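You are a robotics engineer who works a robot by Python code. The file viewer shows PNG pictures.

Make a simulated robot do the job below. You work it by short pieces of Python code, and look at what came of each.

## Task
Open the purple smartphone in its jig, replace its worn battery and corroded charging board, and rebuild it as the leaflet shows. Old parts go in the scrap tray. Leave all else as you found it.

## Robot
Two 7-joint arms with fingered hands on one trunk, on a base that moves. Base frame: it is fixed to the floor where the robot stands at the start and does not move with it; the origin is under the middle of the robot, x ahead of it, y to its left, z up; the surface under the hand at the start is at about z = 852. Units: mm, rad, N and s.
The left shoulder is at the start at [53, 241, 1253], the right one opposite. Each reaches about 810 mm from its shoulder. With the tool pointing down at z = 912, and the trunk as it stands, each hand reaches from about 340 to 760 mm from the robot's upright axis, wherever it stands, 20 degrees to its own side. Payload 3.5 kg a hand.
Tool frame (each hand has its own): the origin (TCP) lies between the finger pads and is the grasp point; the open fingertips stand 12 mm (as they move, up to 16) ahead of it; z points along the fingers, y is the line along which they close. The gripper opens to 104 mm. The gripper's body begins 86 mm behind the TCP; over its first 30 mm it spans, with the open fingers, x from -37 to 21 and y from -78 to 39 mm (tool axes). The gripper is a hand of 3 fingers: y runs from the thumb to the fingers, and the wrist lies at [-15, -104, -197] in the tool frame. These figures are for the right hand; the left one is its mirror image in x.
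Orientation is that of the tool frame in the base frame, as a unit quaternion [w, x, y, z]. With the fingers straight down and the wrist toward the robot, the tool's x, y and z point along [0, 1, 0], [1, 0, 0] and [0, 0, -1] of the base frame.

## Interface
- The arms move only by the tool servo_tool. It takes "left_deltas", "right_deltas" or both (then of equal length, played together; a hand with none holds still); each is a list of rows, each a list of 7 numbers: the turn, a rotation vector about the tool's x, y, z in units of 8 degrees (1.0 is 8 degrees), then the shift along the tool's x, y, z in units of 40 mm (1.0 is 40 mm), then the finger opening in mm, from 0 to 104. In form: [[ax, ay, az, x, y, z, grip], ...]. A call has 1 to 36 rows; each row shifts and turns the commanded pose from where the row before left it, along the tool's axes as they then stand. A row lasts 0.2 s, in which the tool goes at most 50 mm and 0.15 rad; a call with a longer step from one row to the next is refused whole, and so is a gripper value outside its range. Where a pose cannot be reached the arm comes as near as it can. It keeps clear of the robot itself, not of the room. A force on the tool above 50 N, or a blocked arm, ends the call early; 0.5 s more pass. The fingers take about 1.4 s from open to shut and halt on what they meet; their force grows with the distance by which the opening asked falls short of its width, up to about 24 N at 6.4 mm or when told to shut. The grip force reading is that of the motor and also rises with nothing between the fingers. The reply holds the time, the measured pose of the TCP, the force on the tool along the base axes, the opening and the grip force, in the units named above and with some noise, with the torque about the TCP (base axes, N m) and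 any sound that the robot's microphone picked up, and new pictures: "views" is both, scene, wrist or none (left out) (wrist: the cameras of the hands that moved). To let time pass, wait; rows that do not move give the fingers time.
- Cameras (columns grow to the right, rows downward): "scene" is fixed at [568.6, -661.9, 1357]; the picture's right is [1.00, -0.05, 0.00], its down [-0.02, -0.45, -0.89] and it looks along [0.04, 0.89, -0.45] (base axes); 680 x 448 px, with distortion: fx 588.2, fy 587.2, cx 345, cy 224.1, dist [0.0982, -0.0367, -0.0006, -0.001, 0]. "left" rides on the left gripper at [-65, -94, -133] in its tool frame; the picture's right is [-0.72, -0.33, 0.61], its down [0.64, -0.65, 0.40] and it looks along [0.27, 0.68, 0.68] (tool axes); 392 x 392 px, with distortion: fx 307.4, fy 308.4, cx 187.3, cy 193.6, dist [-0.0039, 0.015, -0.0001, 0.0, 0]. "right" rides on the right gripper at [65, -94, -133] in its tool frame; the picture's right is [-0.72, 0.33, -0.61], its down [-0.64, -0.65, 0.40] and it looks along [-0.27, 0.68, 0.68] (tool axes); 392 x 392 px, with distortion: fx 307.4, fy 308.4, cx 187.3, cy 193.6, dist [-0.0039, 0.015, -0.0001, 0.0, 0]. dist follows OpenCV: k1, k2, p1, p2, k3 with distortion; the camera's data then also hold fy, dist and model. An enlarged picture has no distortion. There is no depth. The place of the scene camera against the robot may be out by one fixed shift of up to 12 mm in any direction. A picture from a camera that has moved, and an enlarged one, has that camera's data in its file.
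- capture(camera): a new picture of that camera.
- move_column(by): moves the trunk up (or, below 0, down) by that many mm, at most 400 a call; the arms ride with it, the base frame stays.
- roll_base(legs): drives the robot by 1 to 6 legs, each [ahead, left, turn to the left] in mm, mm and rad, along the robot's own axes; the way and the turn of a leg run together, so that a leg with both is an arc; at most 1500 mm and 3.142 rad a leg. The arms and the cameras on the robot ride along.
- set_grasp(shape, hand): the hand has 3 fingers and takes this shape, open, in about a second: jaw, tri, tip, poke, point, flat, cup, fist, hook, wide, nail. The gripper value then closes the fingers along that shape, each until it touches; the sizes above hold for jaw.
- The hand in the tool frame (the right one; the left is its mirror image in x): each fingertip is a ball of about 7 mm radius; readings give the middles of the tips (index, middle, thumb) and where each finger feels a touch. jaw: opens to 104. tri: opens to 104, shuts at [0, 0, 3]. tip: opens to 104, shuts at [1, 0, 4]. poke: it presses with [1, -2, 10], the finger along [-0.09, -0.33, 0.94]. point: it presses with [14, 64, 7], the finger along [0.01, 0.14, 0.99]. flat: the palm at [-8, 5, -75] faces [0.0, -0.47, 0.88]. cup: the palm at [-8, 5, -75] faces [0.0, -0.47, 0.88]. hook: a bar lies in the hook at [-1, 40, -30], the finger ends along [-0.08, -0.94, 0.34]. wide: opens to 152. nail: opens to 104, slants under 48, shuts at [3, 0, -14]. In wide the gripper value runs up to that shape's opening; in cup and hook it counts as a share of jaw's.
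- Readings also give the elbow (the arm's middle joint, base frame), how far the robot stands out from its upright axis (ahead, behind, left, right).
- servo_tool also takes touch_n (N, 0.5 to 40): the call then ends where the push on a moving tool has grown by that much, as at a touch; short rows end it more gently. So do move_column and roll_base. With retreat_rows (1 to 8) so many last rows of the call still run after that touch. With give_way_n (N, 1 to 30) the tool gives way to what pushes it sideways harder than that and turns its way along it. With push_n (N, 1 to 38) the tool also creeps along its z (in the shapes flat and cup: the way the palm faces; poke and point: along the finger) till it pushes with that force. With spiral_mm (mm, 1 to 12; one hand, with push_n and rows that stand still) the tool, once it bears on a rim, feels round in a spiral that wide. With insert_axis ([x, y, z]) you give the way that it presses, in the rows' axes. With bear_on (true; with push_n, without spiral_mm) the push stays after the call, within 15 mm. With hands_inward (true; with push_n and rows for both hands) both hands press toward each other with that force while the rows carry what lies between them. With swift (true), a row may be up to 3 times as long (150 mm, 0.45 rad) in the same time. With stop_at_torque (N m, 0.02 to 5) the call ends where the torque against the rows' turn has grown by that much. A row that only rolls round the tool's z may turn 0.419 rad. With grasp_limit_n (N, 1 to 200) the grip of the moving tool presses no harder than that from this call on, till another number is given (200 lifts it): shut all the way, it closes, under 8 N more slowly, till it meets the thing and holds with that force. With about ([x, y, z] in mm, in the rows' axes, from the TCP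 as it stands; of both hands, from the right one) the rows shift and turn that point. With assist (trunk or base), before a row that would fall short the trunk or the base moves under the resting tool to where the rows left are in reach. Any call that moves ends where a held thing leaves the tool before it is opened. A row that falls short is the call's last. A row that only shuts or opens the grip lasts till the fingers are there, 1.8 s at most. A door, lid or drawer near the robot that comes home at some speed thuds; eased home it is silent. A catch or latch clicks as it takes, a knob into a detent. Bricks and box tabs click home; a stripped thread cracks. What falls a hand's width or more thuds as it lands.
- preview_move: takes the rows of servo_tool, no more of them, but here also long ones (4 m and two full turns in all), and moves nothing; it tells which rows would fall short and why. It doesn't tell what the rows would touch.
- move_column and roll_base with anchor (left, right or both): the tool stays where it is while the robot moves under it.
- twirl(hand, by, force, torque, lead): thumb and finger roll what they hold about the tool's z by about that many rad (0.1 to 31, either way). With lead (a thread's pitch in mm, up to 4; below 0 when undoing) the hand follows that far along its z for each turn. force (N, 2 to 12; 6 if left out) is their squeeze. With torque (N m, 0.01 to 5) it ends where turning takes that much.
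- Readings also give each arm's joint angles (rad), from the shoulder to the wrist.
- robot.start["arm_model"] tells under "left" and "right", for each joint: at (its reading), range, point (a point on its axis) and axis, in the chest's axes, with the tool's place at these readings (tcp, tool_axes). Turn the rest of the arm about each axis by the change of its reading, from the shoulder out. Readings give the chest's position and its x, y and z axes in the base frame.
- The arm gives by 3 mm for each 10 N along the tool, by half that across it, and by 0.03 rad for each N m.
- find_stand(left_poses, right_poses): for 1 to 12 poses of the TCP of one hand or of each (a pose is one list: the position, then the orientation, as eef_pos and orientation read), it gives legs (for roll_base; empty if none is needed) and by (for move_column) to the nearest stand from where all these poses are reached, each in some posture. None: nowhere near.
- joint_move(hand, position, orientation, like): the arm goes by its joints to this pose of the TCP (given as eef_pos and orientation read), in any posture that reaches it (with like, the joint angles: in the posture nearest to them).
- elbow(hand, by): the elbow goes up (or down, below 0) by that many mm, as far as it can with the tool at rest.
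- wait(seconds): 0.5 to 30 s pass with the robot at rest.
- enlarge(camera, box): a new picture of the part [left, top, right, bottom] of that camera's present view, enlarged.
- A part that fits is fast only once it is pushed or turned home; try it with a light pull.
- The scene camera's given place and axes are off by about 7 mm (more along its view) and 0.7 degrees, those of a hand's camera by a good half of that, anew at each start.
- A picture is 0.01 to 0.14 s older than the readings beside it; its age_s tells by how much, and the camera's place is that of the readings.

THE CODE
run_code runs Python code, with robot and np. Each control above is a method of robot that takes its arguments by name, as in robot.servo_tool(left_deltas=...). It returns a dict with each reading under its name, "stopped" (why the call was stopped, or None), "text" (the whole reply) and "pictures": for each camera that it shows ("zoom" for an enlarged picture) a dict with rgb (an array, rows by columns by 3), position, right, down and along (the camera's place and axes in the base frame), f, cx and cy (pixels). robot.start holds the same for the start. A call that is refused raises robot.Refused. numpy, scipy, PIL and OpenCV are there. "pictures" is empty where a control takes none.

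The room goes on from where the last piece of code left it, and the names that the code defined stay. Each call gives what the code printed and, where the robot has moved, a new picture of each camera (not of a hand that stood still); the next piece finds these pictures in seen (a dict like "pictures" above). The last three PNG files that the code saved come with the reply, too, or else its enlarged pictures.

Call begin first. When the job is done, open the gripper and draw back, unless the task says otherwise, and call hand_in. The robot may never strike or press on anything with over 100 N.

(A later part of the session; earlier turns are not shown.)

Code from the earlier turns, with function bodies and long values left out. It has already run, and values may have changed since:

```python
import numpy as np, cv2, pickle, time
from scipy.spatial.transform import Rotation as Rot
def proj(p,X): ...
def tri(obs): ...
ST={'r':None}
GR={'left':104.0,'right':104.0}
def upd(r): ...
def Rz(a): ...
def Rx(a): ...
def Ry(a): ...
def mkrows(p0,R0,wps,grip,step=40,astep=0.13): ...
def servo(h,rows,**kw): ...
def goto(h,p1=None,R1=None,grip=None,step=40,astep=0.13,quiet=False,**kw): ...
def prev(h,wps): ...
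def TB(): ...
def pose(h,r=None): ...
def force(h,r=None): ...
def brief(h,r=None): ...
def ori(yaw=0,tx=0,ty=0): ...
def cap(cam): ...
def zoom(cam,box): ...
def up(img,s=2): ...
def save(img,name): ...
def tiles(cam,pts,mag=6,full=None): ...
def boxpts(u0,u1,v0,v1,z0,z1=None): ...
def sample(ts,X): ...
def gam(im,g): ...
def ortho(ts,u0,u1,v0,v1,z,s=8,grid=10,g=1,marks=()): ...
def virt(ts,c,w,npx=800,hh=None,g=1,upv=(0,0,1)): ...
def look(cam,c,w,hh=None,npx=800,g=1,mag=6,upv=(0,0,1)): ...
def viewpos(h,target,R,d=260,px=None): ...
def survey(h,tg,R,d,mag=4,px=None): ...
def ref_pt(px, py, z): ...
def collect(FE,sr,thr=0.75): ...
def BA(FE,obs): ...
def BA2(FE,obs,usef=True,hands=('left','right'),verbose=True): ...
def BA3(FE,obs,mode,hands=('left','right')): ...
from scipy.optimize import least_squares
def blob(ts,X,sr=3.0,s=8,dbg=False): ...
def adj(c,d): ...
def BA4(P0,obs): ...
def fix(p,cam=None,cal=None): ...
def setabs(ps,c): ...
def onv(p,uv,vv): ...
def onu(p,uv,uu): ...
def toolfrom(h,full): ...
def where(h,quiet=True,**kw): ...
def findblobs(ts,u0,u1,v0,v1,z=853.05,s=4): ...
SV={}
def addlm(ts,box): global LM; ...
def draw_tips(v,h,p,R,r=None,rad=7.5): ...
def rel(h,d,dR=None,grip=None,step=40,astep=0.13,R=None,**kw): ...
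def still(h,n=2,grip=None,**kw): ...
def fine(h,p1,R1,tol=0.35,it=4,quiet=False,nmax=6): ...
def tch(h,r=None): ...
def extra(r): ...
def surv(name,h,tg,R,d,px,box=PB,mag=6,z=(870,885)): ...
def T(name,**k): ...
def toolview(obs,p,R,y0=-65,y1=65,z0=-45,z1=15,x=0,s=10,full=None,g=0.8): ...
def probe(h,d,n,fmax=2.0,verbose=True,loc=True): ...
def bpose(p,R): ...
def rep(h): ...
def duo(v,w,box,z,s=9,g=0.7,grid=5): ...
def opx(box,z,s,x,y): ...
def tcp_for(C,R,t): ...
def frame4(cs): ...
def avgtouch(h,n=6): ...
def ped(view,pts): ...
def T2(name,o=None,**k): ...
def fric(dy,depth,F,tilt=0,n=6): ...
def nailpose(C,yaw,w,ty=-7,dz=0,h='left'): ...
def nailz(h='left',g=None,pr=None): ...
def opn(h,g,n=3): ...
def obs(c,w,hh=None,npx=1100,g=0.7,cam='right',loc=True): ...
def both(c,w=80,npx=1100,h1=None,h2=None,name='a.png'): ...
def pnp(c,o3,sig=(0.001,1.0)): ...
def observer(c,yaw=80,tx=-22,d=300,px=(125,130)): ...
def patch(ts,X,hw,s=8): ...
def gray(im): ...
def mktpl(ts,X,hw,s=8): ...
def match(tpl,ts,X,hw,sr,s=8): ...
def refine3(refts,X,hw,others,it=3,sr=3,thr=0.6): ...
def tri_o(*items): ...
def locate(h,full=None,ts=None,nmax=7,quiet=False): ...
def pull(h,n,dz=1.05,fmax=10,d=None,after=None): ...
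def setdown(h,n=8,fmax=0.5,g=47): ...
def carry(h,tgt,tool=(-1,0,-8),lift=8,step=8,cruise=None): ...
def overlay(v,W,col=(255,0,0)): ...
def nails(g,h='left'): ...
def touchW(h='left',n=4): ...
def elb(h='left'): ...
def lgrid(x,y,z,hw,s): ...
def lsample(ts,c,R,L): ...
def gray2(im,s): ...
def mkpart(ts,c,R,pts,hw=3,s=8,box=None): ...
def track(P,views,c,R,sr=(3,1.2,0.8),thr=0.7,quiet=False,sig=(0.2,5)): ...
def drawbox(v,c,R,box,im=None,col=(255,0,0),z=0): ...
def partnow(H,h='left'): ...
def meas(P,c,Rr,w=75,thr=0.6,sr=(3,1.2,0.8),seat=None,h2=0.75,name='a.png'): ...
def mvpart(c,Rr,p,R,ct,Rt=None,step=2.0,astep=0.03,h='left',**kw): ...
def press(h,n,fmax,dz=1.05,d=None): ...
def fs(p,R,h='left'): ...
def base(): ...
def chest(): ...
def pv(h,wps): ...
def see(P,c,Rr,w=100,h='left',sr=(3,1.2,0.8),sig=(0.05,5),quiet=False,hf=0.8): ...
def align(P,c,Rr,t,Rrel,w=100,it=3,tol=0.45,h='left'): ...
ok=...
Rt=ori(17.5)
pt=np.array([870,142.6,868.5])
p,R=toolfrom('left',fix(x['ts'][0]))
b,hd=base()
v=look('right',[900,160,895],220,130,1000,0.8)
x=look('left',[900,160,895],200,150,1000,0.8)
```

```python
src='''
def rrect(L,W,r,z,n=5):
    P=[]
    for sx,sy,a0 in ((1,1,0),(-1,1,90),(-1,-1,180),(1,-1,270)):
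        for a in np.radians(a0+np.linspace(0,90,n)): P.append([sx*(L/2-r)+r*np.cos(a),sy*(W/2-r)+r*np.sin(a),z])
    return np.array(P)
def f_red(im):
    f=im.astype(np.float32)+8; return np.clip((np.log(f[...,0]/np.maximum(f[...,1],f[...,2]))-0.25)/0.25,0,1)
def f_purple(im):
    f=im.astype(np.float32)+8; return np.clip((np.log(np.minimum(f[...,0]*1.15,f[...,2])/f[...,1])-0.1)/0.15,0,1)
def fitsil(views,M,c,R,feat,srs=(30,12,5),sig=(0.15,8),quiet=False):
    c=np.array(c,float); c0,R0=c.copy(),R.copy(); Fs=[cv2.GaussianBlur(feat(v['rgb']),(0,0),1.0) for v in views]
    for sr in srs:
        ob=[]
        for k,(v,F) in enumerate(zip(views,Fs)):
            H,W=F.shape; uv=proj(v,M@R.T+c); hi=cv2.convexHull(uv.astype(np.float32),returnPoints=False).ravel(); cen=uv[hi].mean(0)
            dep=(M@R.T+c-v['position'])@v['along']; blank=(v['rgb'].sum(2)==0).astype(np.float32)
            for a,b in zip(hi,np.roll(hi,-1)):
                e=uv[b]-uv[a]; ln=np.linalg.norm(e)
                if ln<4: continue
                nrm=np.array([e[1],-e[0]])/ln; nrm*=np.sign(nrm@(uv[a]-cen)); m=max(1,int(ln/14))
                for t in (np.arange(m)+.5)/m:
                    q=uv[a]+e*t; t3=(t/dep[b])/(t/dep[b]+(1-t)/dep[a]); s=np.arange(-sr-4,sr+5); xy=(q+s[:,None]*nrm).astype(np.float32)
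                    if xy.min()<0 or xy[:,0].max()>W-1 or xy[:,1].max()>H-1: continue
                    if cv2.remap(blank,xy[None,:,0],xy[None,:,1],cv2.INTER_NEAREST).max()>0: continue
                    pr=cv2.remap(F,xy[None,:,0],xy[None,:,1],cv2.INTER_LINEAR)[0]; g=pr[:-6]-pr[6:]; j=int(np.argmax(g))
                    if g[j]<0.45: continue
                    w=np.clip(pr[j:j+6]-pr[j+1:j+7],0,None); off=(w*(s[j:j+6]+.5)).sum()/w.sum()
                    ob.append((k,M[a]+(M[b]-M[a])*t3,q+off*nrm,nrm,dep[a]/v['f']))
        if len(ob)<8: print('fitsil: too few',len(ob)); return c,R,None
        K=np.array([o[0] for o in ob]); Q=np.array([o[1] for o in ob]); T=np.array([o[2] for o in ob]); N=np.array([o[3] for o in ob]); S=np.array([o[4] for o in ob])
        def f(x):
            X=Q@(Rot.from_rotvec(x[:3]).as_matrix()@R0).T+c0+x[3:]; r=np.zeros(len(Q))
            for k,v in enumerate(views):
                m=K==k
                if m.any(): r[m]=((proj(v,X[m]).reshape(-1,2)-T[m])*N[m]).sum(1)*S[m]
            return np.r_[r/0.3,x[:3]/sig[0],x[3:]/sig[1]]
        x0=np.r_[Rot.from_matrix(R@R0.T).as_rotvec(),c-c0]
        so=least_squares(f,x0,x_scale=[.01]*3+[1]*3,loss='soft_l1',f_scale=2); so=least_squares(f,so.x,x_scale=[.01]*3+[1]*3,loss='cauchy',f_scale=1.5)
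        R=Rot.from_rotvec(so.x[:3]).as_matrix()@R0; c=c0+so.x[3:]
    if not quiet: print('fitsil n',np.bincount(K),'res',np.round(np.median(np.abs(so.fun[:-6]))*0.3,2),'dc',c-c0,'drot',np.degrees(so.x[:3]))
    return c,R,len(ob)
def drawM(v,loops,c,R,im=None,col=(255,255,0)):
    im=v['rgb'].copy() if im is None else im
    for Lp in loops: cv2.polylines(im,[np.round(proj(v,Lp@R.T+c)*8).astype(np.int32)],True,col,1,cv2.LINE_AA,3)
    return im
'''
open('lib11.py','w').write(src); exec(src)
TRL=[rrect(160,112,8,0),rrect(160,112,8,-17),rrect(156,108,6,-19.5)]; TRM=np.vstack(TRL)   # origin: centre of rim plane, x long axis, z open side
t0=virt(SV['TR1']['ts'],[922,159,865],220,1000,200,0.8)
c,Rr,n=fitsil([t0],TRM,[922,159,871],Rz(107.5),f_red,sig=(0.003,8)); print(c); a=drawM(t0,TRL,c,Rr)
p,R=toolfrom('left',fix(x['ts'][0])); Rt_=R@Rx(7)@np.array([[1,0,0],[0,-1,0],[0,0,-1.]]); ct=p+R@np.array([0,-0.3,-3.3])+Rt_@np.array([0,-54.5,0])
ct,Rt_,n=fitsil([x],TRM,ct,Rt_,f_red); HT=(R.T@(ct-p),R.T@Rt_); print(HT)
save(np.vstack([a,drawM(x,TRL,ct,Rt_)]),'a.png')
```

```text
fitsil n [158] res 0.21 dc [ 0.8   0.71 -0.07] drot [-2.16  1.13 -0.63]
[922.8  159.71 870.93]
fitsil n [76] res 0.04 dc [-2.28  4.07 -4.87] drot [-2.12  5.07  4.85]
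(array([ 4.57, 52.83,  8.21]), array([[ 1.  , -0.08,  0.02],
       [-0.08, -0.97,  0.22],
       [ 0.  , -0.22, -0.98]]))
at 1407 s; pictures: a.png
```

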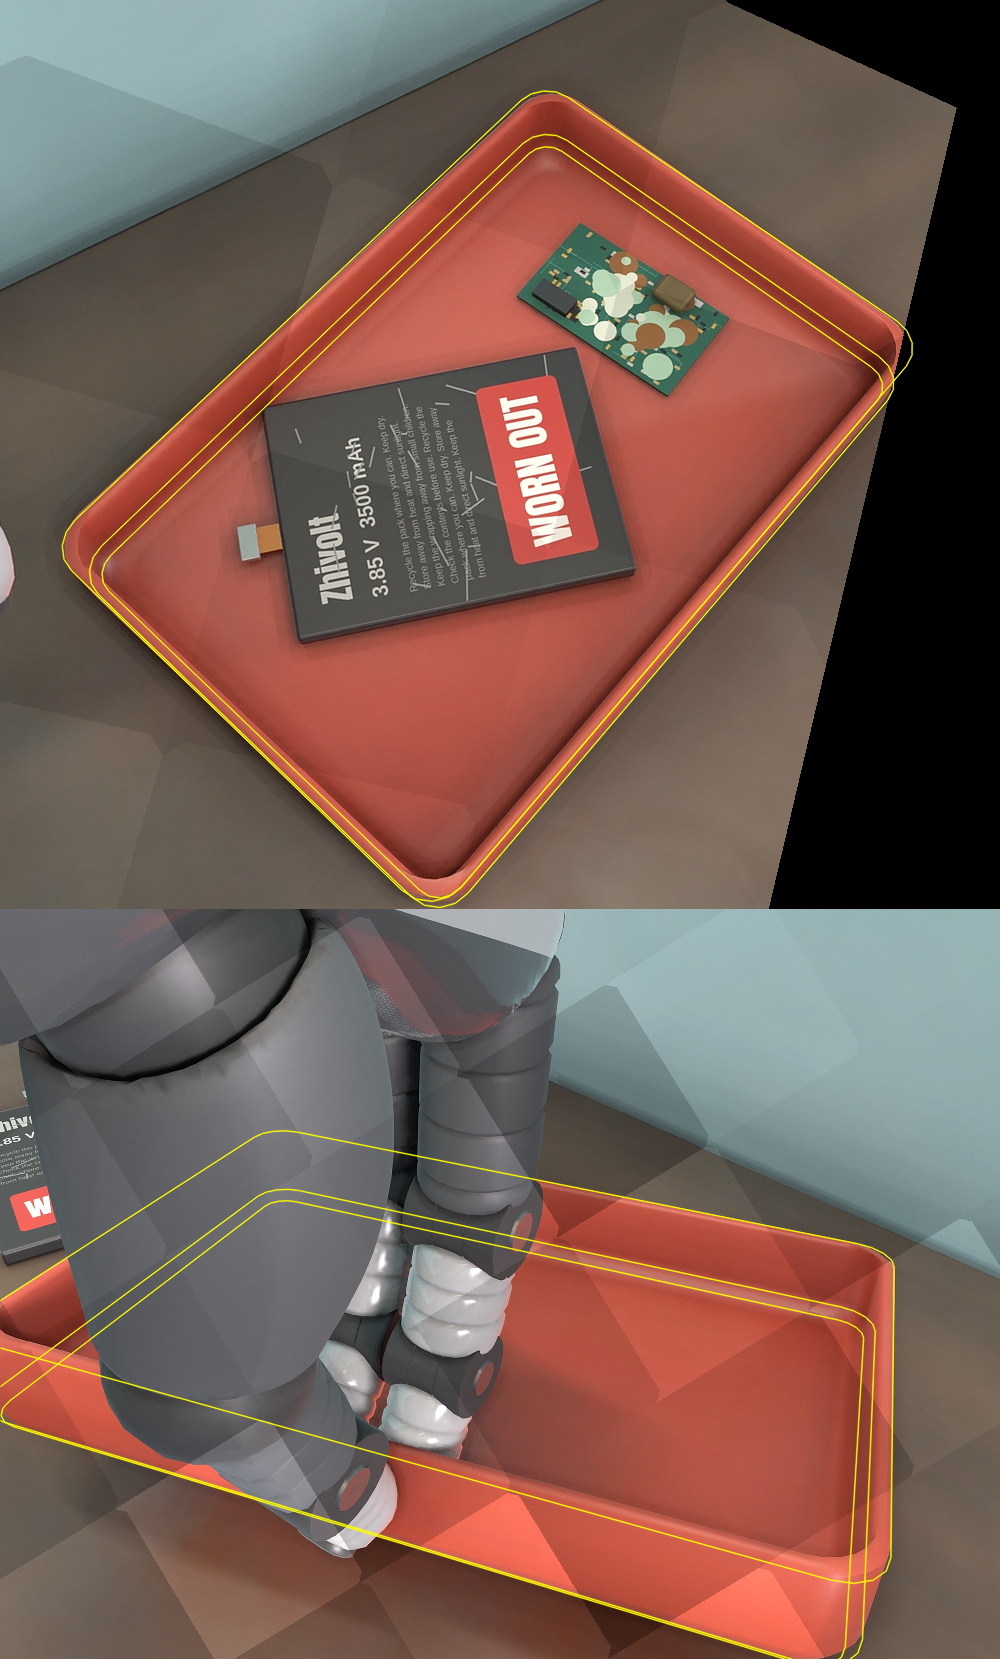

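```python
b,hd=base()
goto('right',b+[400,-330,1040],ori(70,-20),step=25,quiet=True)
r=rel('left',[-90,0,20],step=8); rep('left')
r=upd(robot.move_column(by=85)); extra(r); rep('left'); elb()
g=np.radians(20); Lx=np.array([0,np.cos(g),-np.sin(g)]); Nn=np.array([0,np.sin(g),np.cos(g)]); RT=np.c_[Lx,np.cross(Nn,Lx),Nn]; cT=np.array([670,-10,965.])
Rl=RT@HT[1].T; pl_=cT-Rl@HT[0]; print(pl_,Rl)
def endgrip(cT,RT,phi=15,depth=19,half=80,zf=-18):
    Lx,Nn=RT[:,0],RT[:,2]; f=np.radians(phi)
    z=Lx*np.cos(f)-Nn*np.sin(f); y=Lx*np.sin(f)+Nn*np.cos(f); R=np.c_[np.cross(y,z),y,z]
    return cT+RT@np.array([-half+depth,0,zf])-R@np.array([-1,0,3.2]),R
pr,Rr_=endgrip(cT,RT); print(pr)
print(pv('left',[(pl_,Rl)])); print(pv('right',[(pr-60*Rr_[:,2],Rr_),(pr,Rr_)]))
r=goto('left',pl_,Rl,step=8,astep=0.04); rep('left'); elb()
save(up(cap('left')['rgb'],2),'a.png')
```

```text
left p [761.14 144.64 921.2 ] F [ 0.27 -0.12 -0.4 ] gap 0.0 gf 16.6 [[-5.6, 1.7, 3.4], [11.4, 1.1, 3.1], [-0.2, -2.2, 3.5]]
   left p [ 760.5   145.15 1005.3 ] F [ 0.06 -0.36 -0.5 ] gap 0.0 gf 15.7 [[-5.4, 2.2, 1.8], [10.8, 1.9, 3.1], [0.2, -2.2, 2.3]]
   elbow [ 495.49  259.05 1016.1 ] [0.986, 0.283, -0.473, 1.829, 0.195, -1.977, 0.737]
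[616.45 -11.28 961.79] [[ 0.08  0.97  0.22]
 [ 0.94 -0.01 -0.33]
 [-0.32  0.23 -0.92]]
[669.   -76.1  970.78]
every row is in reach
every row is in reach
left err [-0.99 -0.09  1.91] rot [ 0.03  0.03 -0.01]
   left p [615.46 -11.37 963.7 ] F [ 0.07  0.41 -0.5 ] gap 0.0 gf 16.2 [[-6.3, 1.8, 3.1], [10.9, 1.1, 2.3], [0.3, -1.8, 3.7]]
   elbow [380.76 241.05 916.  ] [0.482, 0.234, -0.71, 2.435, 0.002, -1.688, 0.908]
at 1419 s; pictures: scene, right, left, a.png
```

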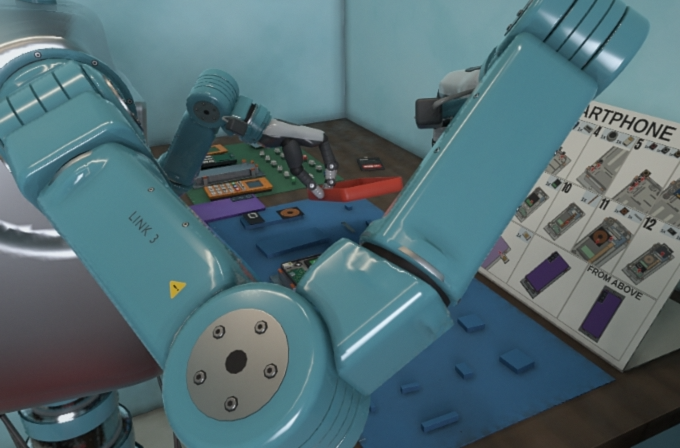

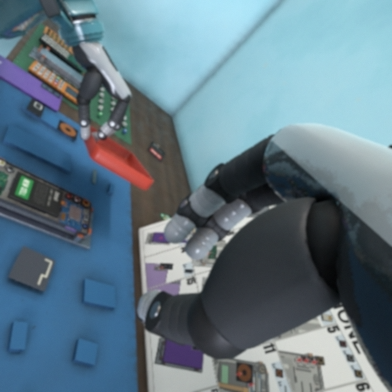

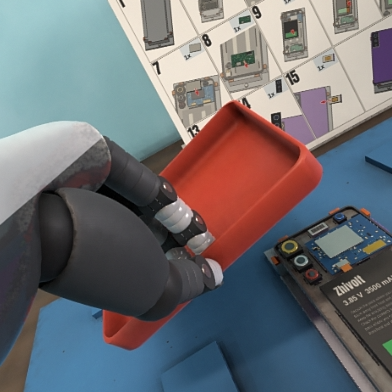

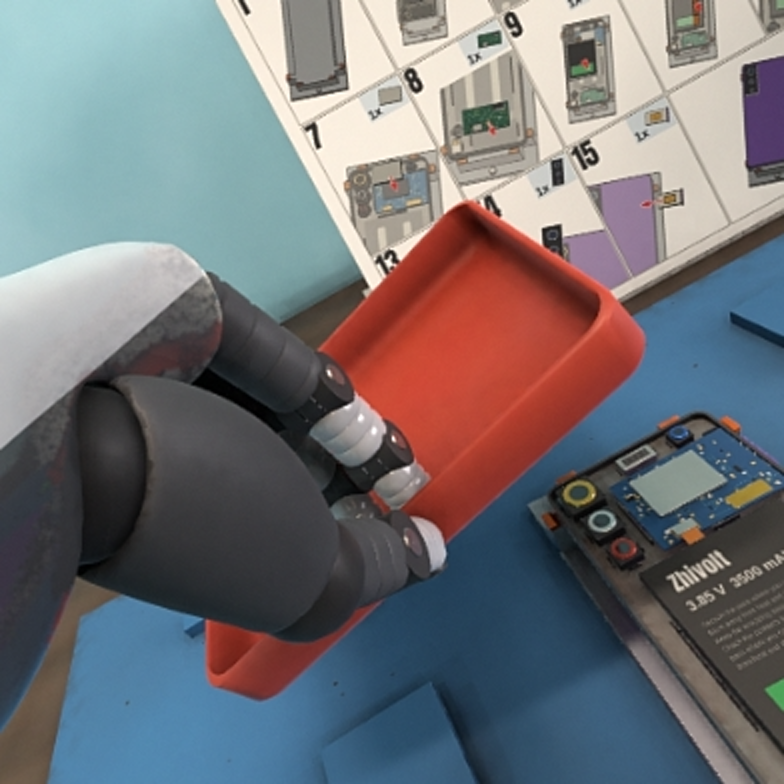

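```python
r=upd(robot.elbow(hand='left',by=120)); extra(r); elb(); rep('left')
pr,Rr_=endgrip(cT,RT,12,30); opn('right',56)
print(pv('right',[(pr-110*Lx+[0,0,20],Rr_),(pr-60*Lx,Rr_),(pr,Rr_)]))
goto('right',pr-110*Lx+[0,0,20],Rr_,step=20,astep=0.1); elb('right')
goto('right',pr-60*Lx,Rr_,step=10); upd(robot.wait(seconds=0.5))
v=obs(cT-40*Lx,200,130,cam='right'); x=obs(cT-20*Lx,220,150,cam='left')
ct,Rt_,n=fitsil([v,x],TRM,cT,RT,f_red); print(ct)
save(np.vstack([drawM(v,TRL,ct,Rt_),drawM(x,TRL,ct,Rt_)]),'a.png')
```

```text
elbow [ 476.89  337.06 1040.9 ] [1.075, 0.6, -1.281, 2.433, 0.25, -1.593, 1.599]
   left p [615.63 -11.23 963.3 ] F [-0.7  -0.34 -0.4 ] gap 0.0 gf 15.6 [[-7.0, 0.7, 2.6], [9.4, 1.3, 2.8], [-0.5, -2.4, 3.8]]
every row is in reach
right err [ 0.33 -0.33 -1.4 ] rot [-0.15  0.03 -0.07]
   elbow [ 417.33 -421.02  965.3 ] [0.649, 0.461, -0.206, 1.51, 2.131, -1.388, -1.222]
right err [-2.    0.17 -0.7 ] rot [-0.32  0.17  0.01]
locate: only 0 landmarks
fitsil n [ 48 110] res 0.11 dc [ 0.97 -2.26  1.23] drot [ 0.25 -0.42  0.41]
[670.97 -12.26 966.23]
at 1427 s; pictures: scene, right, a.png
```

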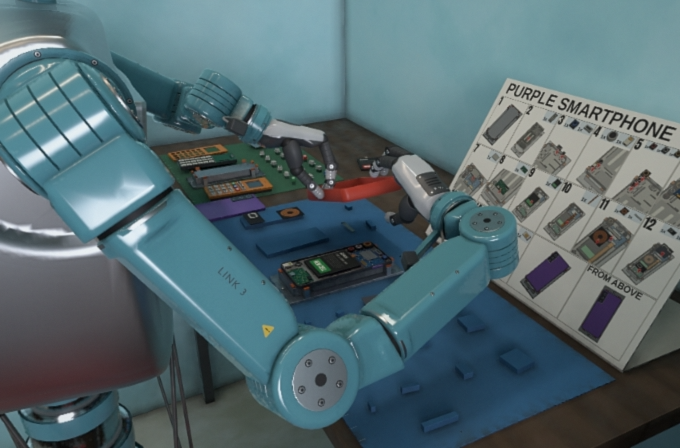

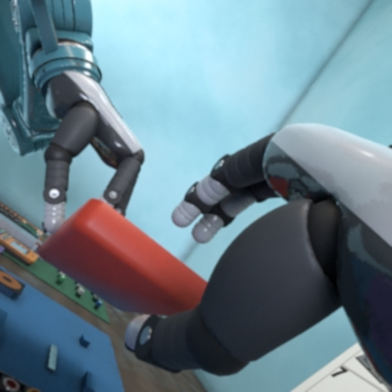

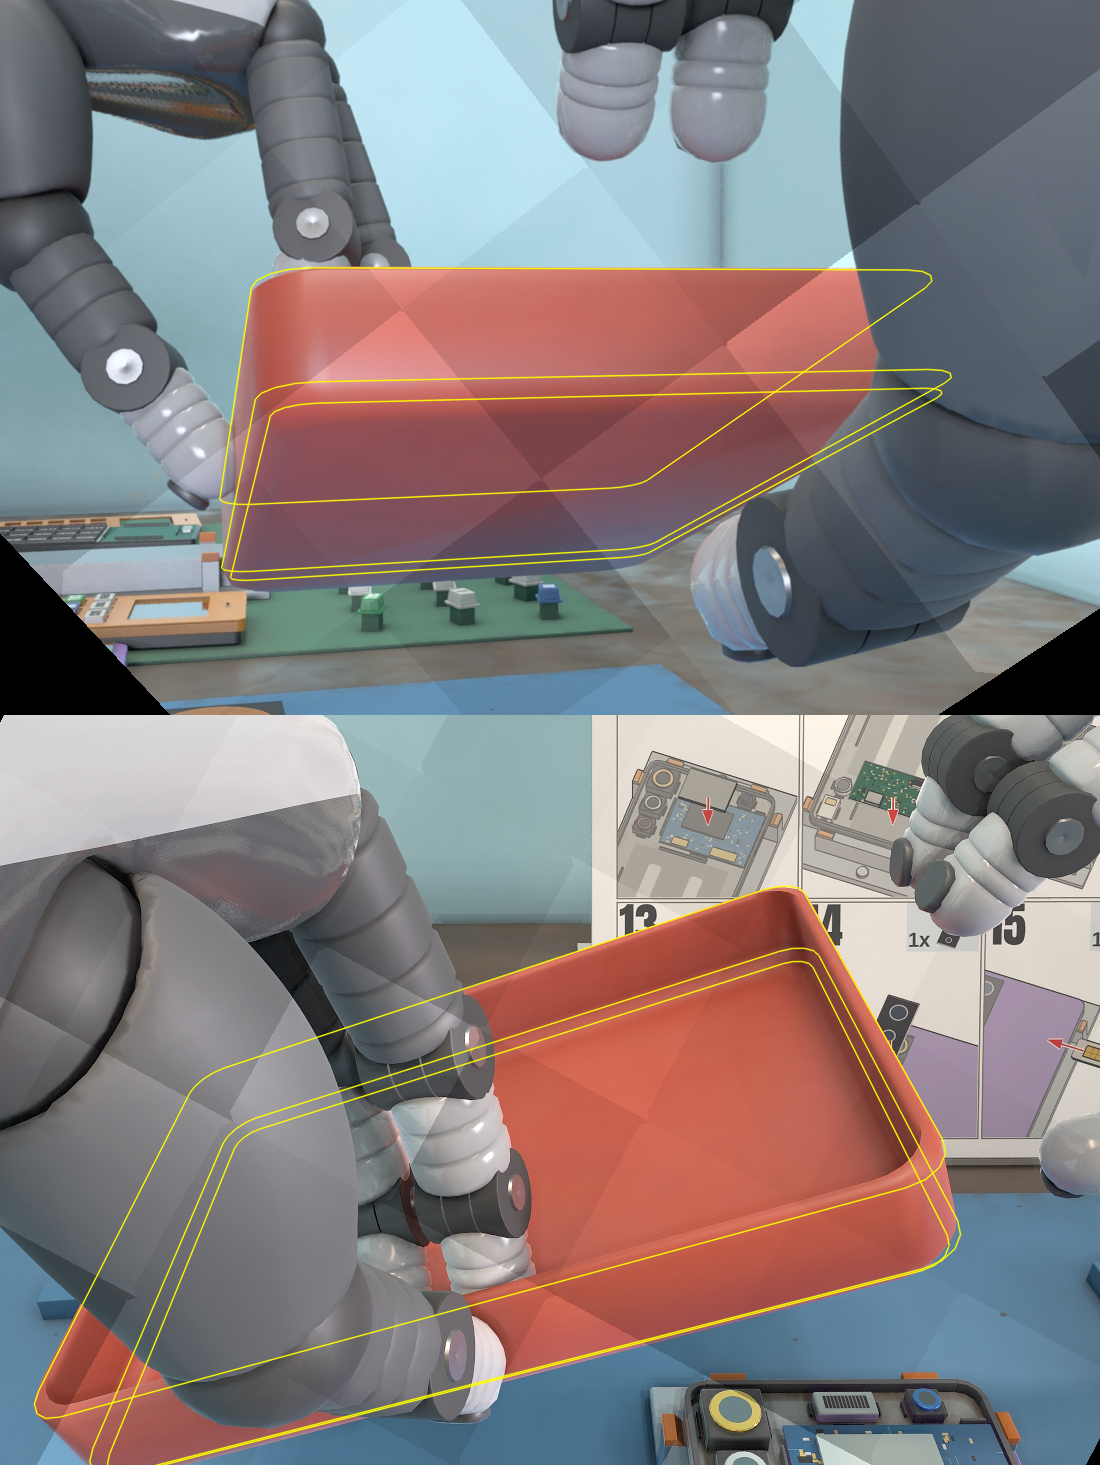

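```python
import inspect, time
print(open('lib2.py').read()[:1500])
print('TRL',[np.round([l.min(0),l.max(0)],1) for l in TRL])
print('cT',cT,'RT',RT,'ct',ct,'Rt_',Rt_,'HT',HT)
pr2,Rr2=endgrip(ct,Rt_,12,30); print(pr,pr2,Rr2); print(pose('right')); print(pose('left'))
print('tray frame: p',Rt_.T@(pr2-ct),'R',Rt_.T@Rr2)
print({k:v for k,v in ST['r'].items() if k not in('pictures','text')})
a=cap('left');b=cap('right');s=cap('scene')
save(np.hstack([up(drawM(a,TRL,ct,Rt_)),up(drawM(b,TRL,ct,Rt_))]),'a.png'); save(up(s['rgb']),'b.png')
```

```text
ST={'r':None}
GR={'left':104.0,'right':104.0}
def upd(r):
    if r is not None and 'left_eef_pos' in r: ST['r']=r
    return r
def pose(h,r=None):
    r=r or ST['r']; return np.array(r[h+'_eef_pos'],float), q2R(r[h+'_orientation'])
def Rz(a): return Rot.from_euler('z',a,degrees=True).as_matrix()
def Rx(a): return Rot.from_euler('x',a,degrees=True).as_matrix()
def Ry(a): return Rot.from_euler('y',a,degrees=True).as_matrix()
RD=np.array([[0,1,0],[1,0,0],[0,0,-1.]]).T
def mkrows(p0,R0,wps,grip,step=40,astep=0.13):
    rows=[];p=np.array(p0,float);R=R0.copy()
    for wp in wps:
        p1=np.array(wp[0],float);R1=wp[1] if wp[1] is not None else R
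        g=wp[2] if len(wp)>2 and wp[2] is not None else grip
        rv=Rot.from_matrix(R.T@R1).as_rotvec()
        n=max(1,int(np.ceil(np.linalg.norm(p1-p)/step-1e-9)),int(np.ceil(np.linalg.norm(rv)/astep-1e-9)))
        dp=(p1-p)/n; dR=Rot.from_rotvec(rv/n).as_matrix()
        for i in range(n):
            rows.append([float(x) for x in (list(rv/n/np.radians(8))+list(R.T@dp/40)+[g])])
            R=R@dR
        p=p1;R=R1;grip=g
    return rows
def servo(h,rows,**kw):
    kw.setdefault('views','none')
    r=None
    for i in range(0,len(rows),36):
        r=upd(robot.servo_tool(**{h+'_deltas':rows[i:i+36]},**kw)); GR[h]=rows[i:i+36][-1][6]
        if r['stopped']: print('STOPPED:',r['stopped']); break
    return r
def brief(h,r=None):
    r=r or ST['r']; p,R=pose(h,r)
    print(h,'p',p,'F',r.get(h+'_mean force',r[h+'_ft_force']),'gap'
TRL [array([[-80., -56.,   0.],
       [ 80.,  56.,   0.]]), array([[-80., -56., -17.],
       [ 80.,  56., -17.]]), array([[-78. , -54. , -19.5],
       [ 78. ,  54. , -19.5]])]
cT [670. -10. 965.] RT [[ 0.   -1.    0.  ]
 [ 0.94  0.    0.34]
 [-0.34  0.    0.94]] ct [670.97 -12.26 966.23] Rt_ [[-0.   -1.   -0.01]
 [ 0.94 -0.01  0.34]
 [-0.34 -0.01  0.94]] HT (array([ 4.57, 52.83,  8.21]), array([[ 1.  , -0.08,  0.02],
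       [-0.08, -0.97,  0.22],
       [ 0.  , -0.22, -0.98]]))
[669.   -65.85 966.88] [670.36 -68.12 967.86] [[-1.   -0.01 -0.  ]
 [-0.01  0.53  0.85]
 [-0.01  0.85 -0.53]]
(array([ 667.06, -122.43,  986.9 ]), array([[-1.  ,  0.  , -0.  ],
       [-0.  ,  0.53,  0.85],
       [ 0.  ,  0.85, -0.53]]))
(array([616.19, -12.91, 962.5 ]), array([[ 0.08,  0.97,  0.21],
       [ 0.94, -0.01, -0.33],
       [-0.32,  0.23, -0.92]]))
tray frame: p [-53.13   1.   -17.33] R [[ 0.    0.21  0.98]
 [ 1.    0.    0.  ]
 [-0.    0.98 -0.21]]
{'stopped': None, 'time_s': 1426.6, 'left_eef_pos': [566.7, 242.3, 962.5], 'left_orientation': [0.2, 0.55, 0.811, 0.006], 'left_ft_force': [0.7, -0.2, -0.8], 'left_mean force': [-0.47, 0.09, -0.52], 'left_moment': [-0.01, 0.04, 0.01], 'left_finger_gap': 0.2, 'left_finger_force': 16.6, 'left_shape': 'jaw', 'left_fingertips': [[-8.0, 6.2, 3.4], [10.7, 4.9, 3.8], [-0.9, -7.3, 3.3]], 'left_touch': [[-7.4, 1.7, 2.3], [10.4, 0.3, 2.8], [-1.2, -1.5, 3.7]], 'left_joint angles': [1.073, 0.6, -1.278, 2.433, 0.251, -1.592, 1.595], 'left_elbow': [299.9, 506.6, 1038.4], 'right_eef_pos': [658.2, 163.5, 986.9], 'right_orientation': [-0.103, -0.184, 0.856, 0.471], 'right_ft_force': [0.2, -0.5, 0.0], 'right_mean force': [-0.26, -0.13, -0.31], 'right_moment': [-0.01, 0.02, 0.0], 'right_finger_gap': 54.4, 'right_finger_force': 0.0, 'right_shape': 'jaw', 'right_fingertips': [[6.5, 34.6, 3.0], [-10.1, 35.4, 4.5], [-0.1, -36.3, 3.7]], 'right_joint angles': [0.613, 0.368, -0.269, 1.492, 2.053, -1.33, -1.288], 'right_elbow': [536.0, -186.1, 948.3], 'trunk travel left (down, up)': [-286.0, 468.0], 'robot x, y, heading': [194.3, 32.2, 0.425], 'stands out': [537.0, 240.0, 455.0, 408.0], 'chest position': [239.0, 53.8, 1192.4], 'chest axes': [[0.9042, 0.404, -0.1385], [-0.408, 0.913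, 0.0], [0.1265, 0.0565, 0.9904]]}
at 1427 s; pictures: a.png, b.png
```

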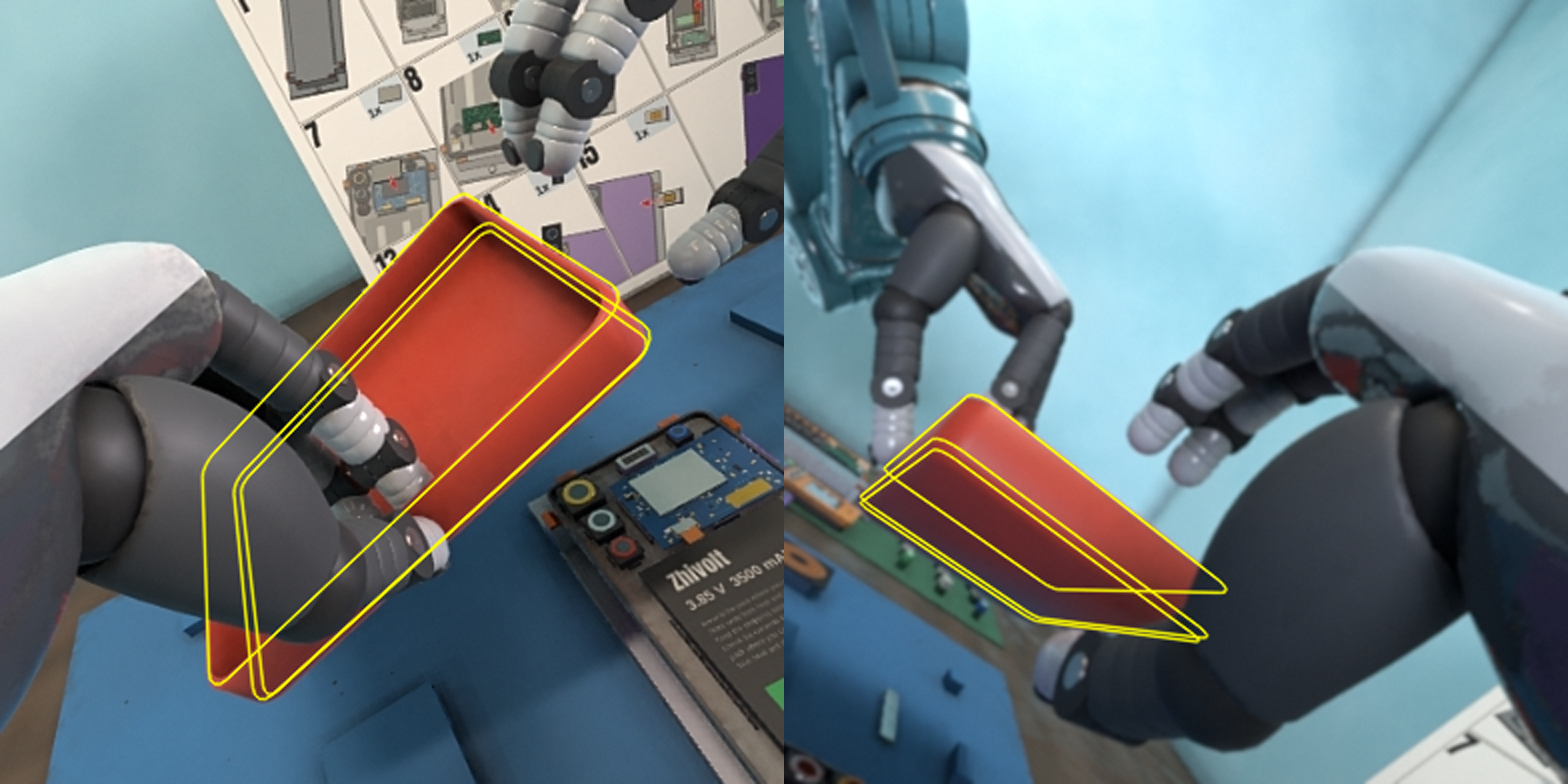

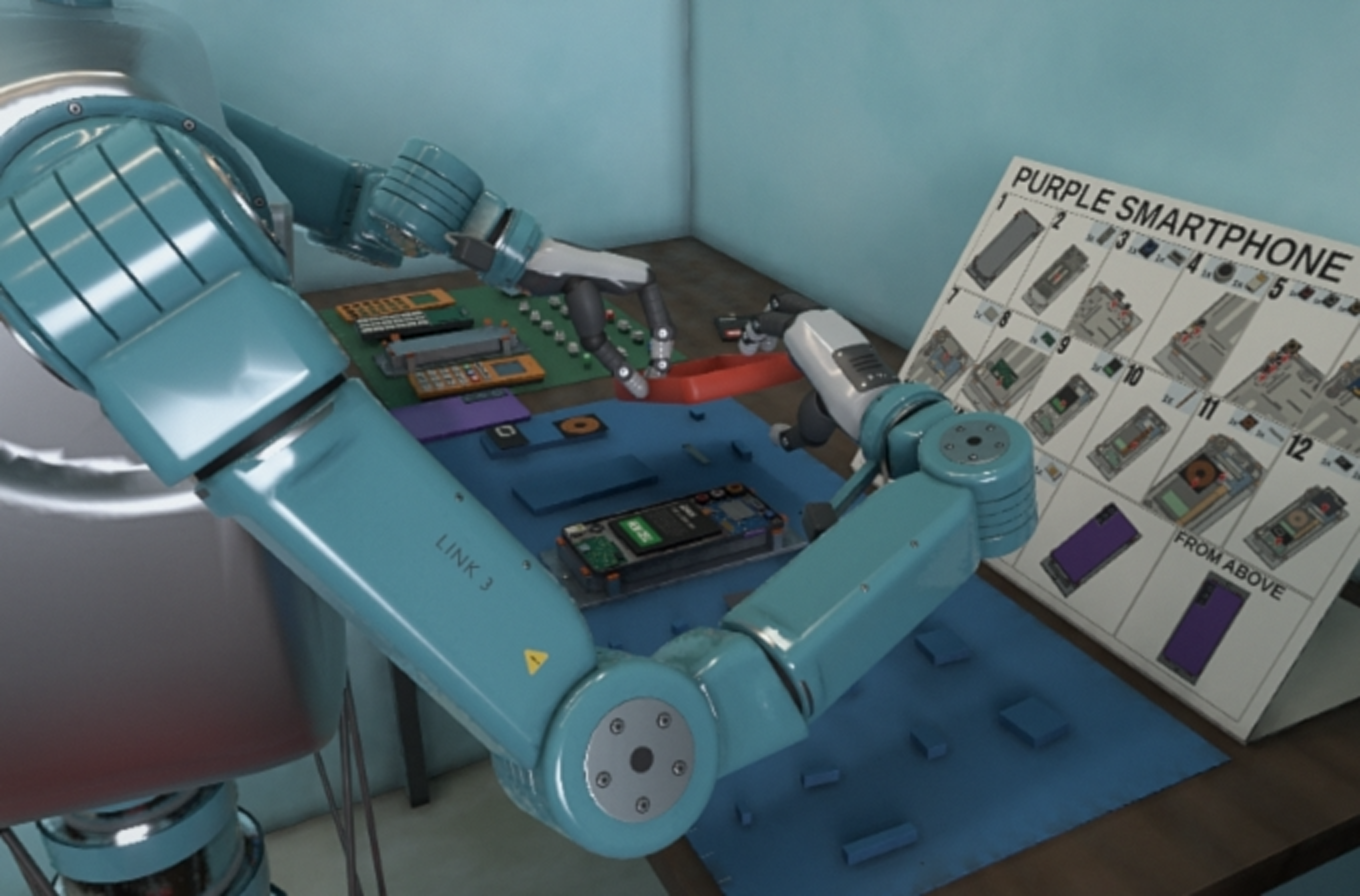

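```python
Lx=Rt_[:,0]
goto('right',pr2-45*Lx,Rr2,step=10)
r=goto('right',pr2,Rr2,step=8,touch_n=2.5)
upd(robot.wait(seconds=0.5)); brief('right'); brief('left')
a=cap('left');b=cap('right')
save(np.hstack([up(drawM(a,TRL,ct,Rt_)),up(drawM(b,TRL,ct,Rt_))]),'a.png')
p,R=pose('right'); print((p+np.array(ST['r']['right_fingertips'])@R.T-ct)@Rt_)
```

```text
right err [ 2.1  -0.1   1.83] rot [ 0.04 -0.23 -0.14]
right err [-0.59  0.67  1.04] rot [ 0.26  0.08 -0.06]
right p [669.77 -67.45 968.7 ] F [ 0.03 -0.41 -0.27] gap 54.4 gf 0.1 t 1430.3
left p [616.19 -12.91 962.6 ] F [-0.25  0.33 -1.02] gap 0.2 gf 16.0 t 1430.3
[[-42.82   7.99  16.97]
 [-41.18  -8.61  17.4 ]
 [-56.52   1.58 -52.61]]
at 1430 s; pictures: scene, right, a.png
```

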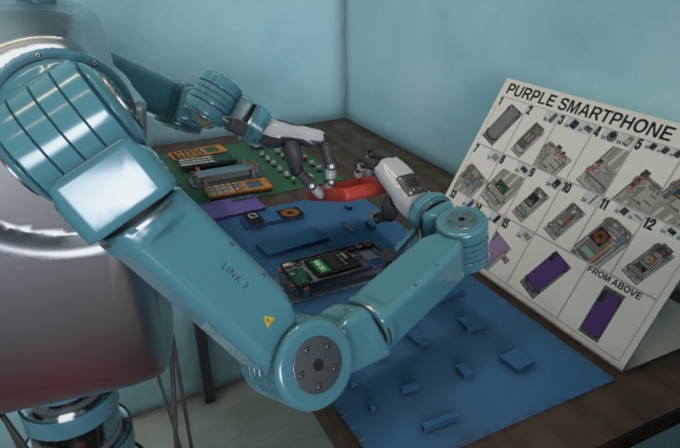

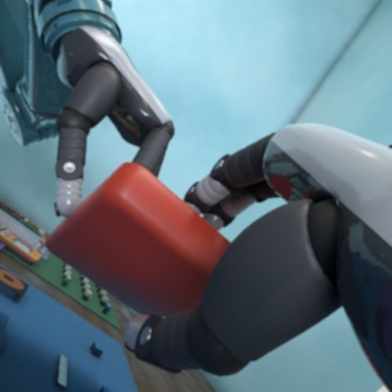

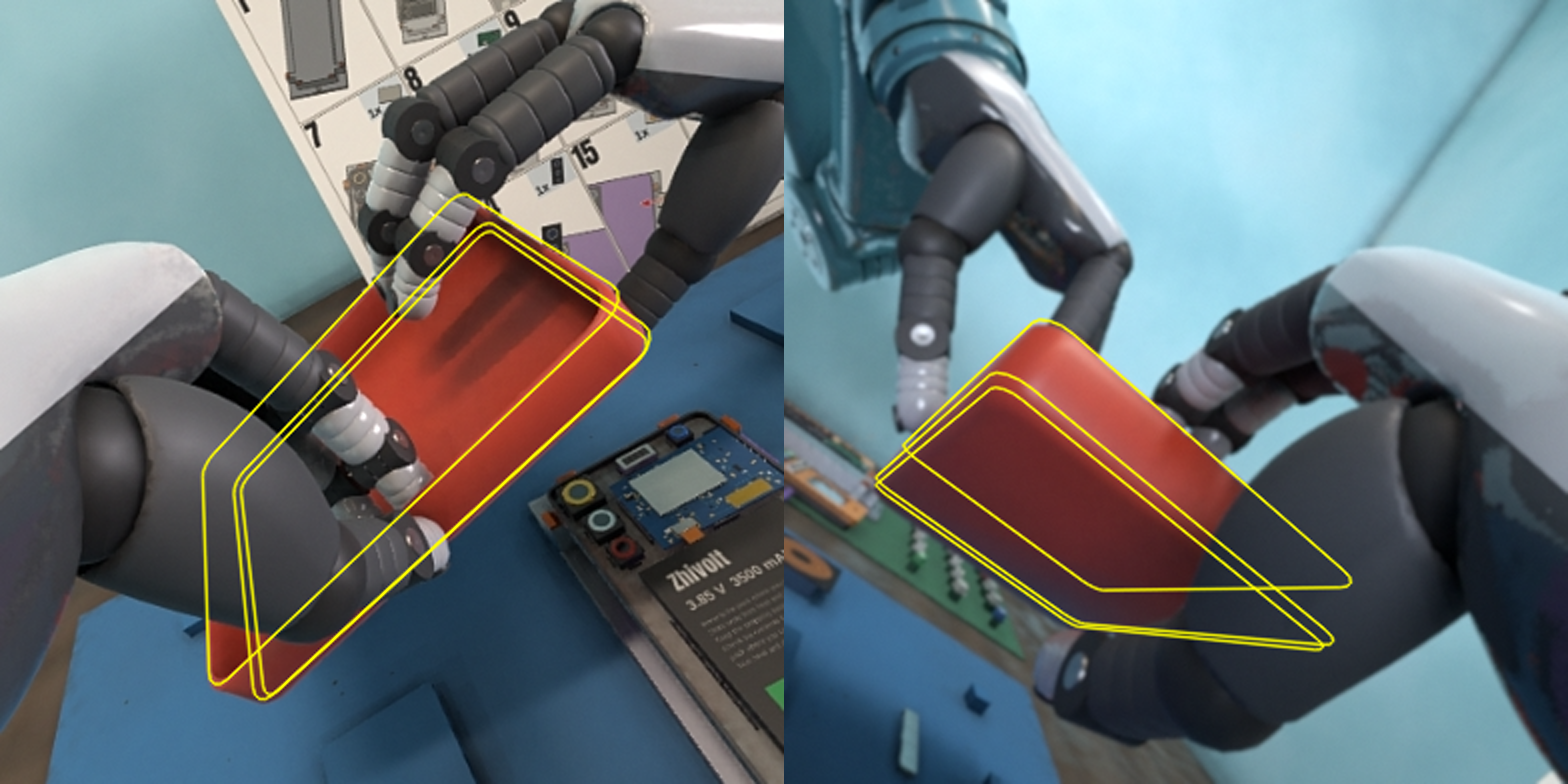

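```python
for g in (30,14):
    r=still('right',2,grip=g,grasp_limit_n=200); brief('right'); print(ST['r'].get('right_touch'))
r=still('right',4,grip=0,grasp_limit_n=18); brief('right'); brief('left'); print(ST['r'].get('right_touch'),ST['r']['right_fingertips'])
a=cap('left');b=cap('right')
save(np.hstack([up(drawM(a,TRL,ct,Rt_)),up(drawM(b,TRL,ct,Rt_))]),'a.png')
```

```text
right p [669.77 -67.45 968.7 ] F [ 0.13 -0.1  -0.17] gap 28.7 gf 0.0 t 1431.7
None
right p [669.73 -67.54 968.7 ] F [ 0.05 -0.13 -0.15] gap 12.9 gf 0.0 t 1433.0
None
right p [669.77 -67.45 968.7 ] F [-0.04 -0.02  0.12] gap 0.0 gf 17.8 t 1434.4
left p [616.15 -13.   962.6 ] F [ 0.02 -0.06 -0.33] gap 0.2 gf 15.5 t 1434.4
[[8.4, 1.8, 3.5], [-12.6, 2.2, 3.7], [-0.3, -2.1, 2.0]] [[6.5, 5.8, 3.8], [-11.6, 6.2, 3.3], [-0.2, -7.3, 3.0]]
at 1434 s; pictures: scene, right, a.png
```

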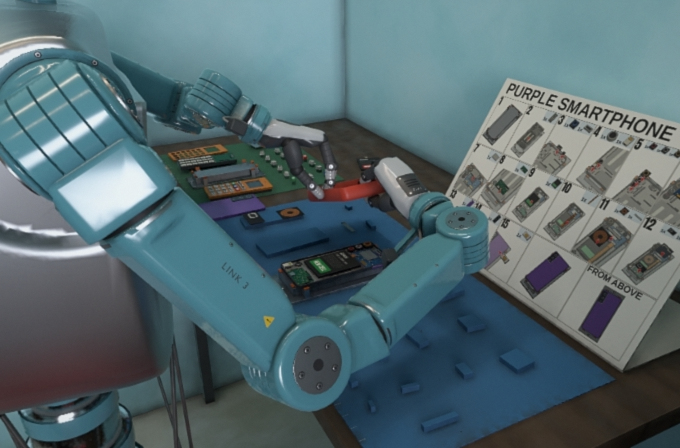

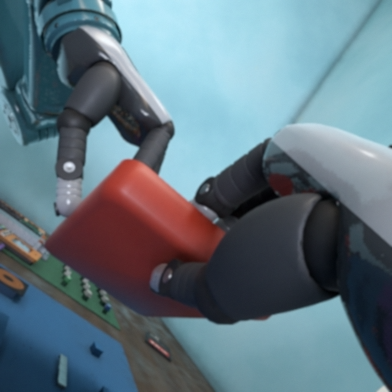

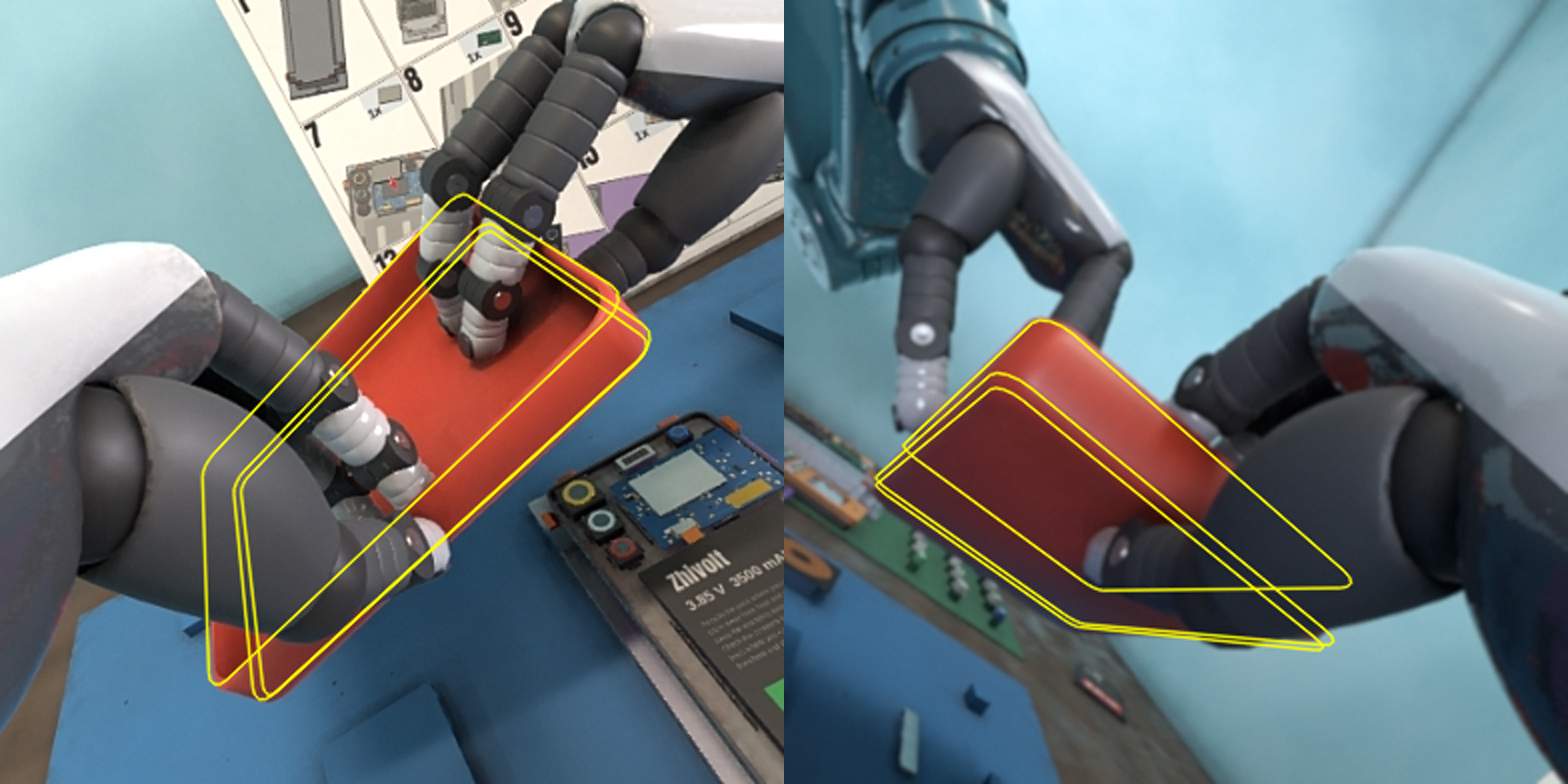

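```python
r=still('right',2,grip=0,grasp_limit_n=24)
r=still('left',3,grip=10,grasp_limit_n=200); upd(robot.wait(seconds=1)); brief('right'); brief('left'); print(ST['r'].get('right_touch'),ST['r'].get('left_touch'))
a=cap('left');b=cap('right')
ct2,Rt2,n=fitsil([a,b],TRM,ct,Rt_,f_red)
save(np.hstack([up(drawM(a,TRL,ct2,Rt2)),up(drawM(b,TRL,ct2,Rt2))]),'a.png')
```

```text
right p [669.91 -66.42 967.2 ] F [-0.26  0.13  0.02] gap 0.0 gf 24.4 t 1437.6
left p [616.19 -12.91 962.7 ] F [ 0.08  0.01 -0.09] gap 8.9 gf 0.0 t 1437.6
[[2.6, 2.4, 4.4], [-10.3, 2.7, 5.0], [-1.0, -1.7, 2.3]] None
fitsil n [28 23] res 0.25 dc [ 2.26 -1.17 -2.64] drot [-3.4   0.48 -1.13]
at 1438 s; pictures: scene, left, a.png
```

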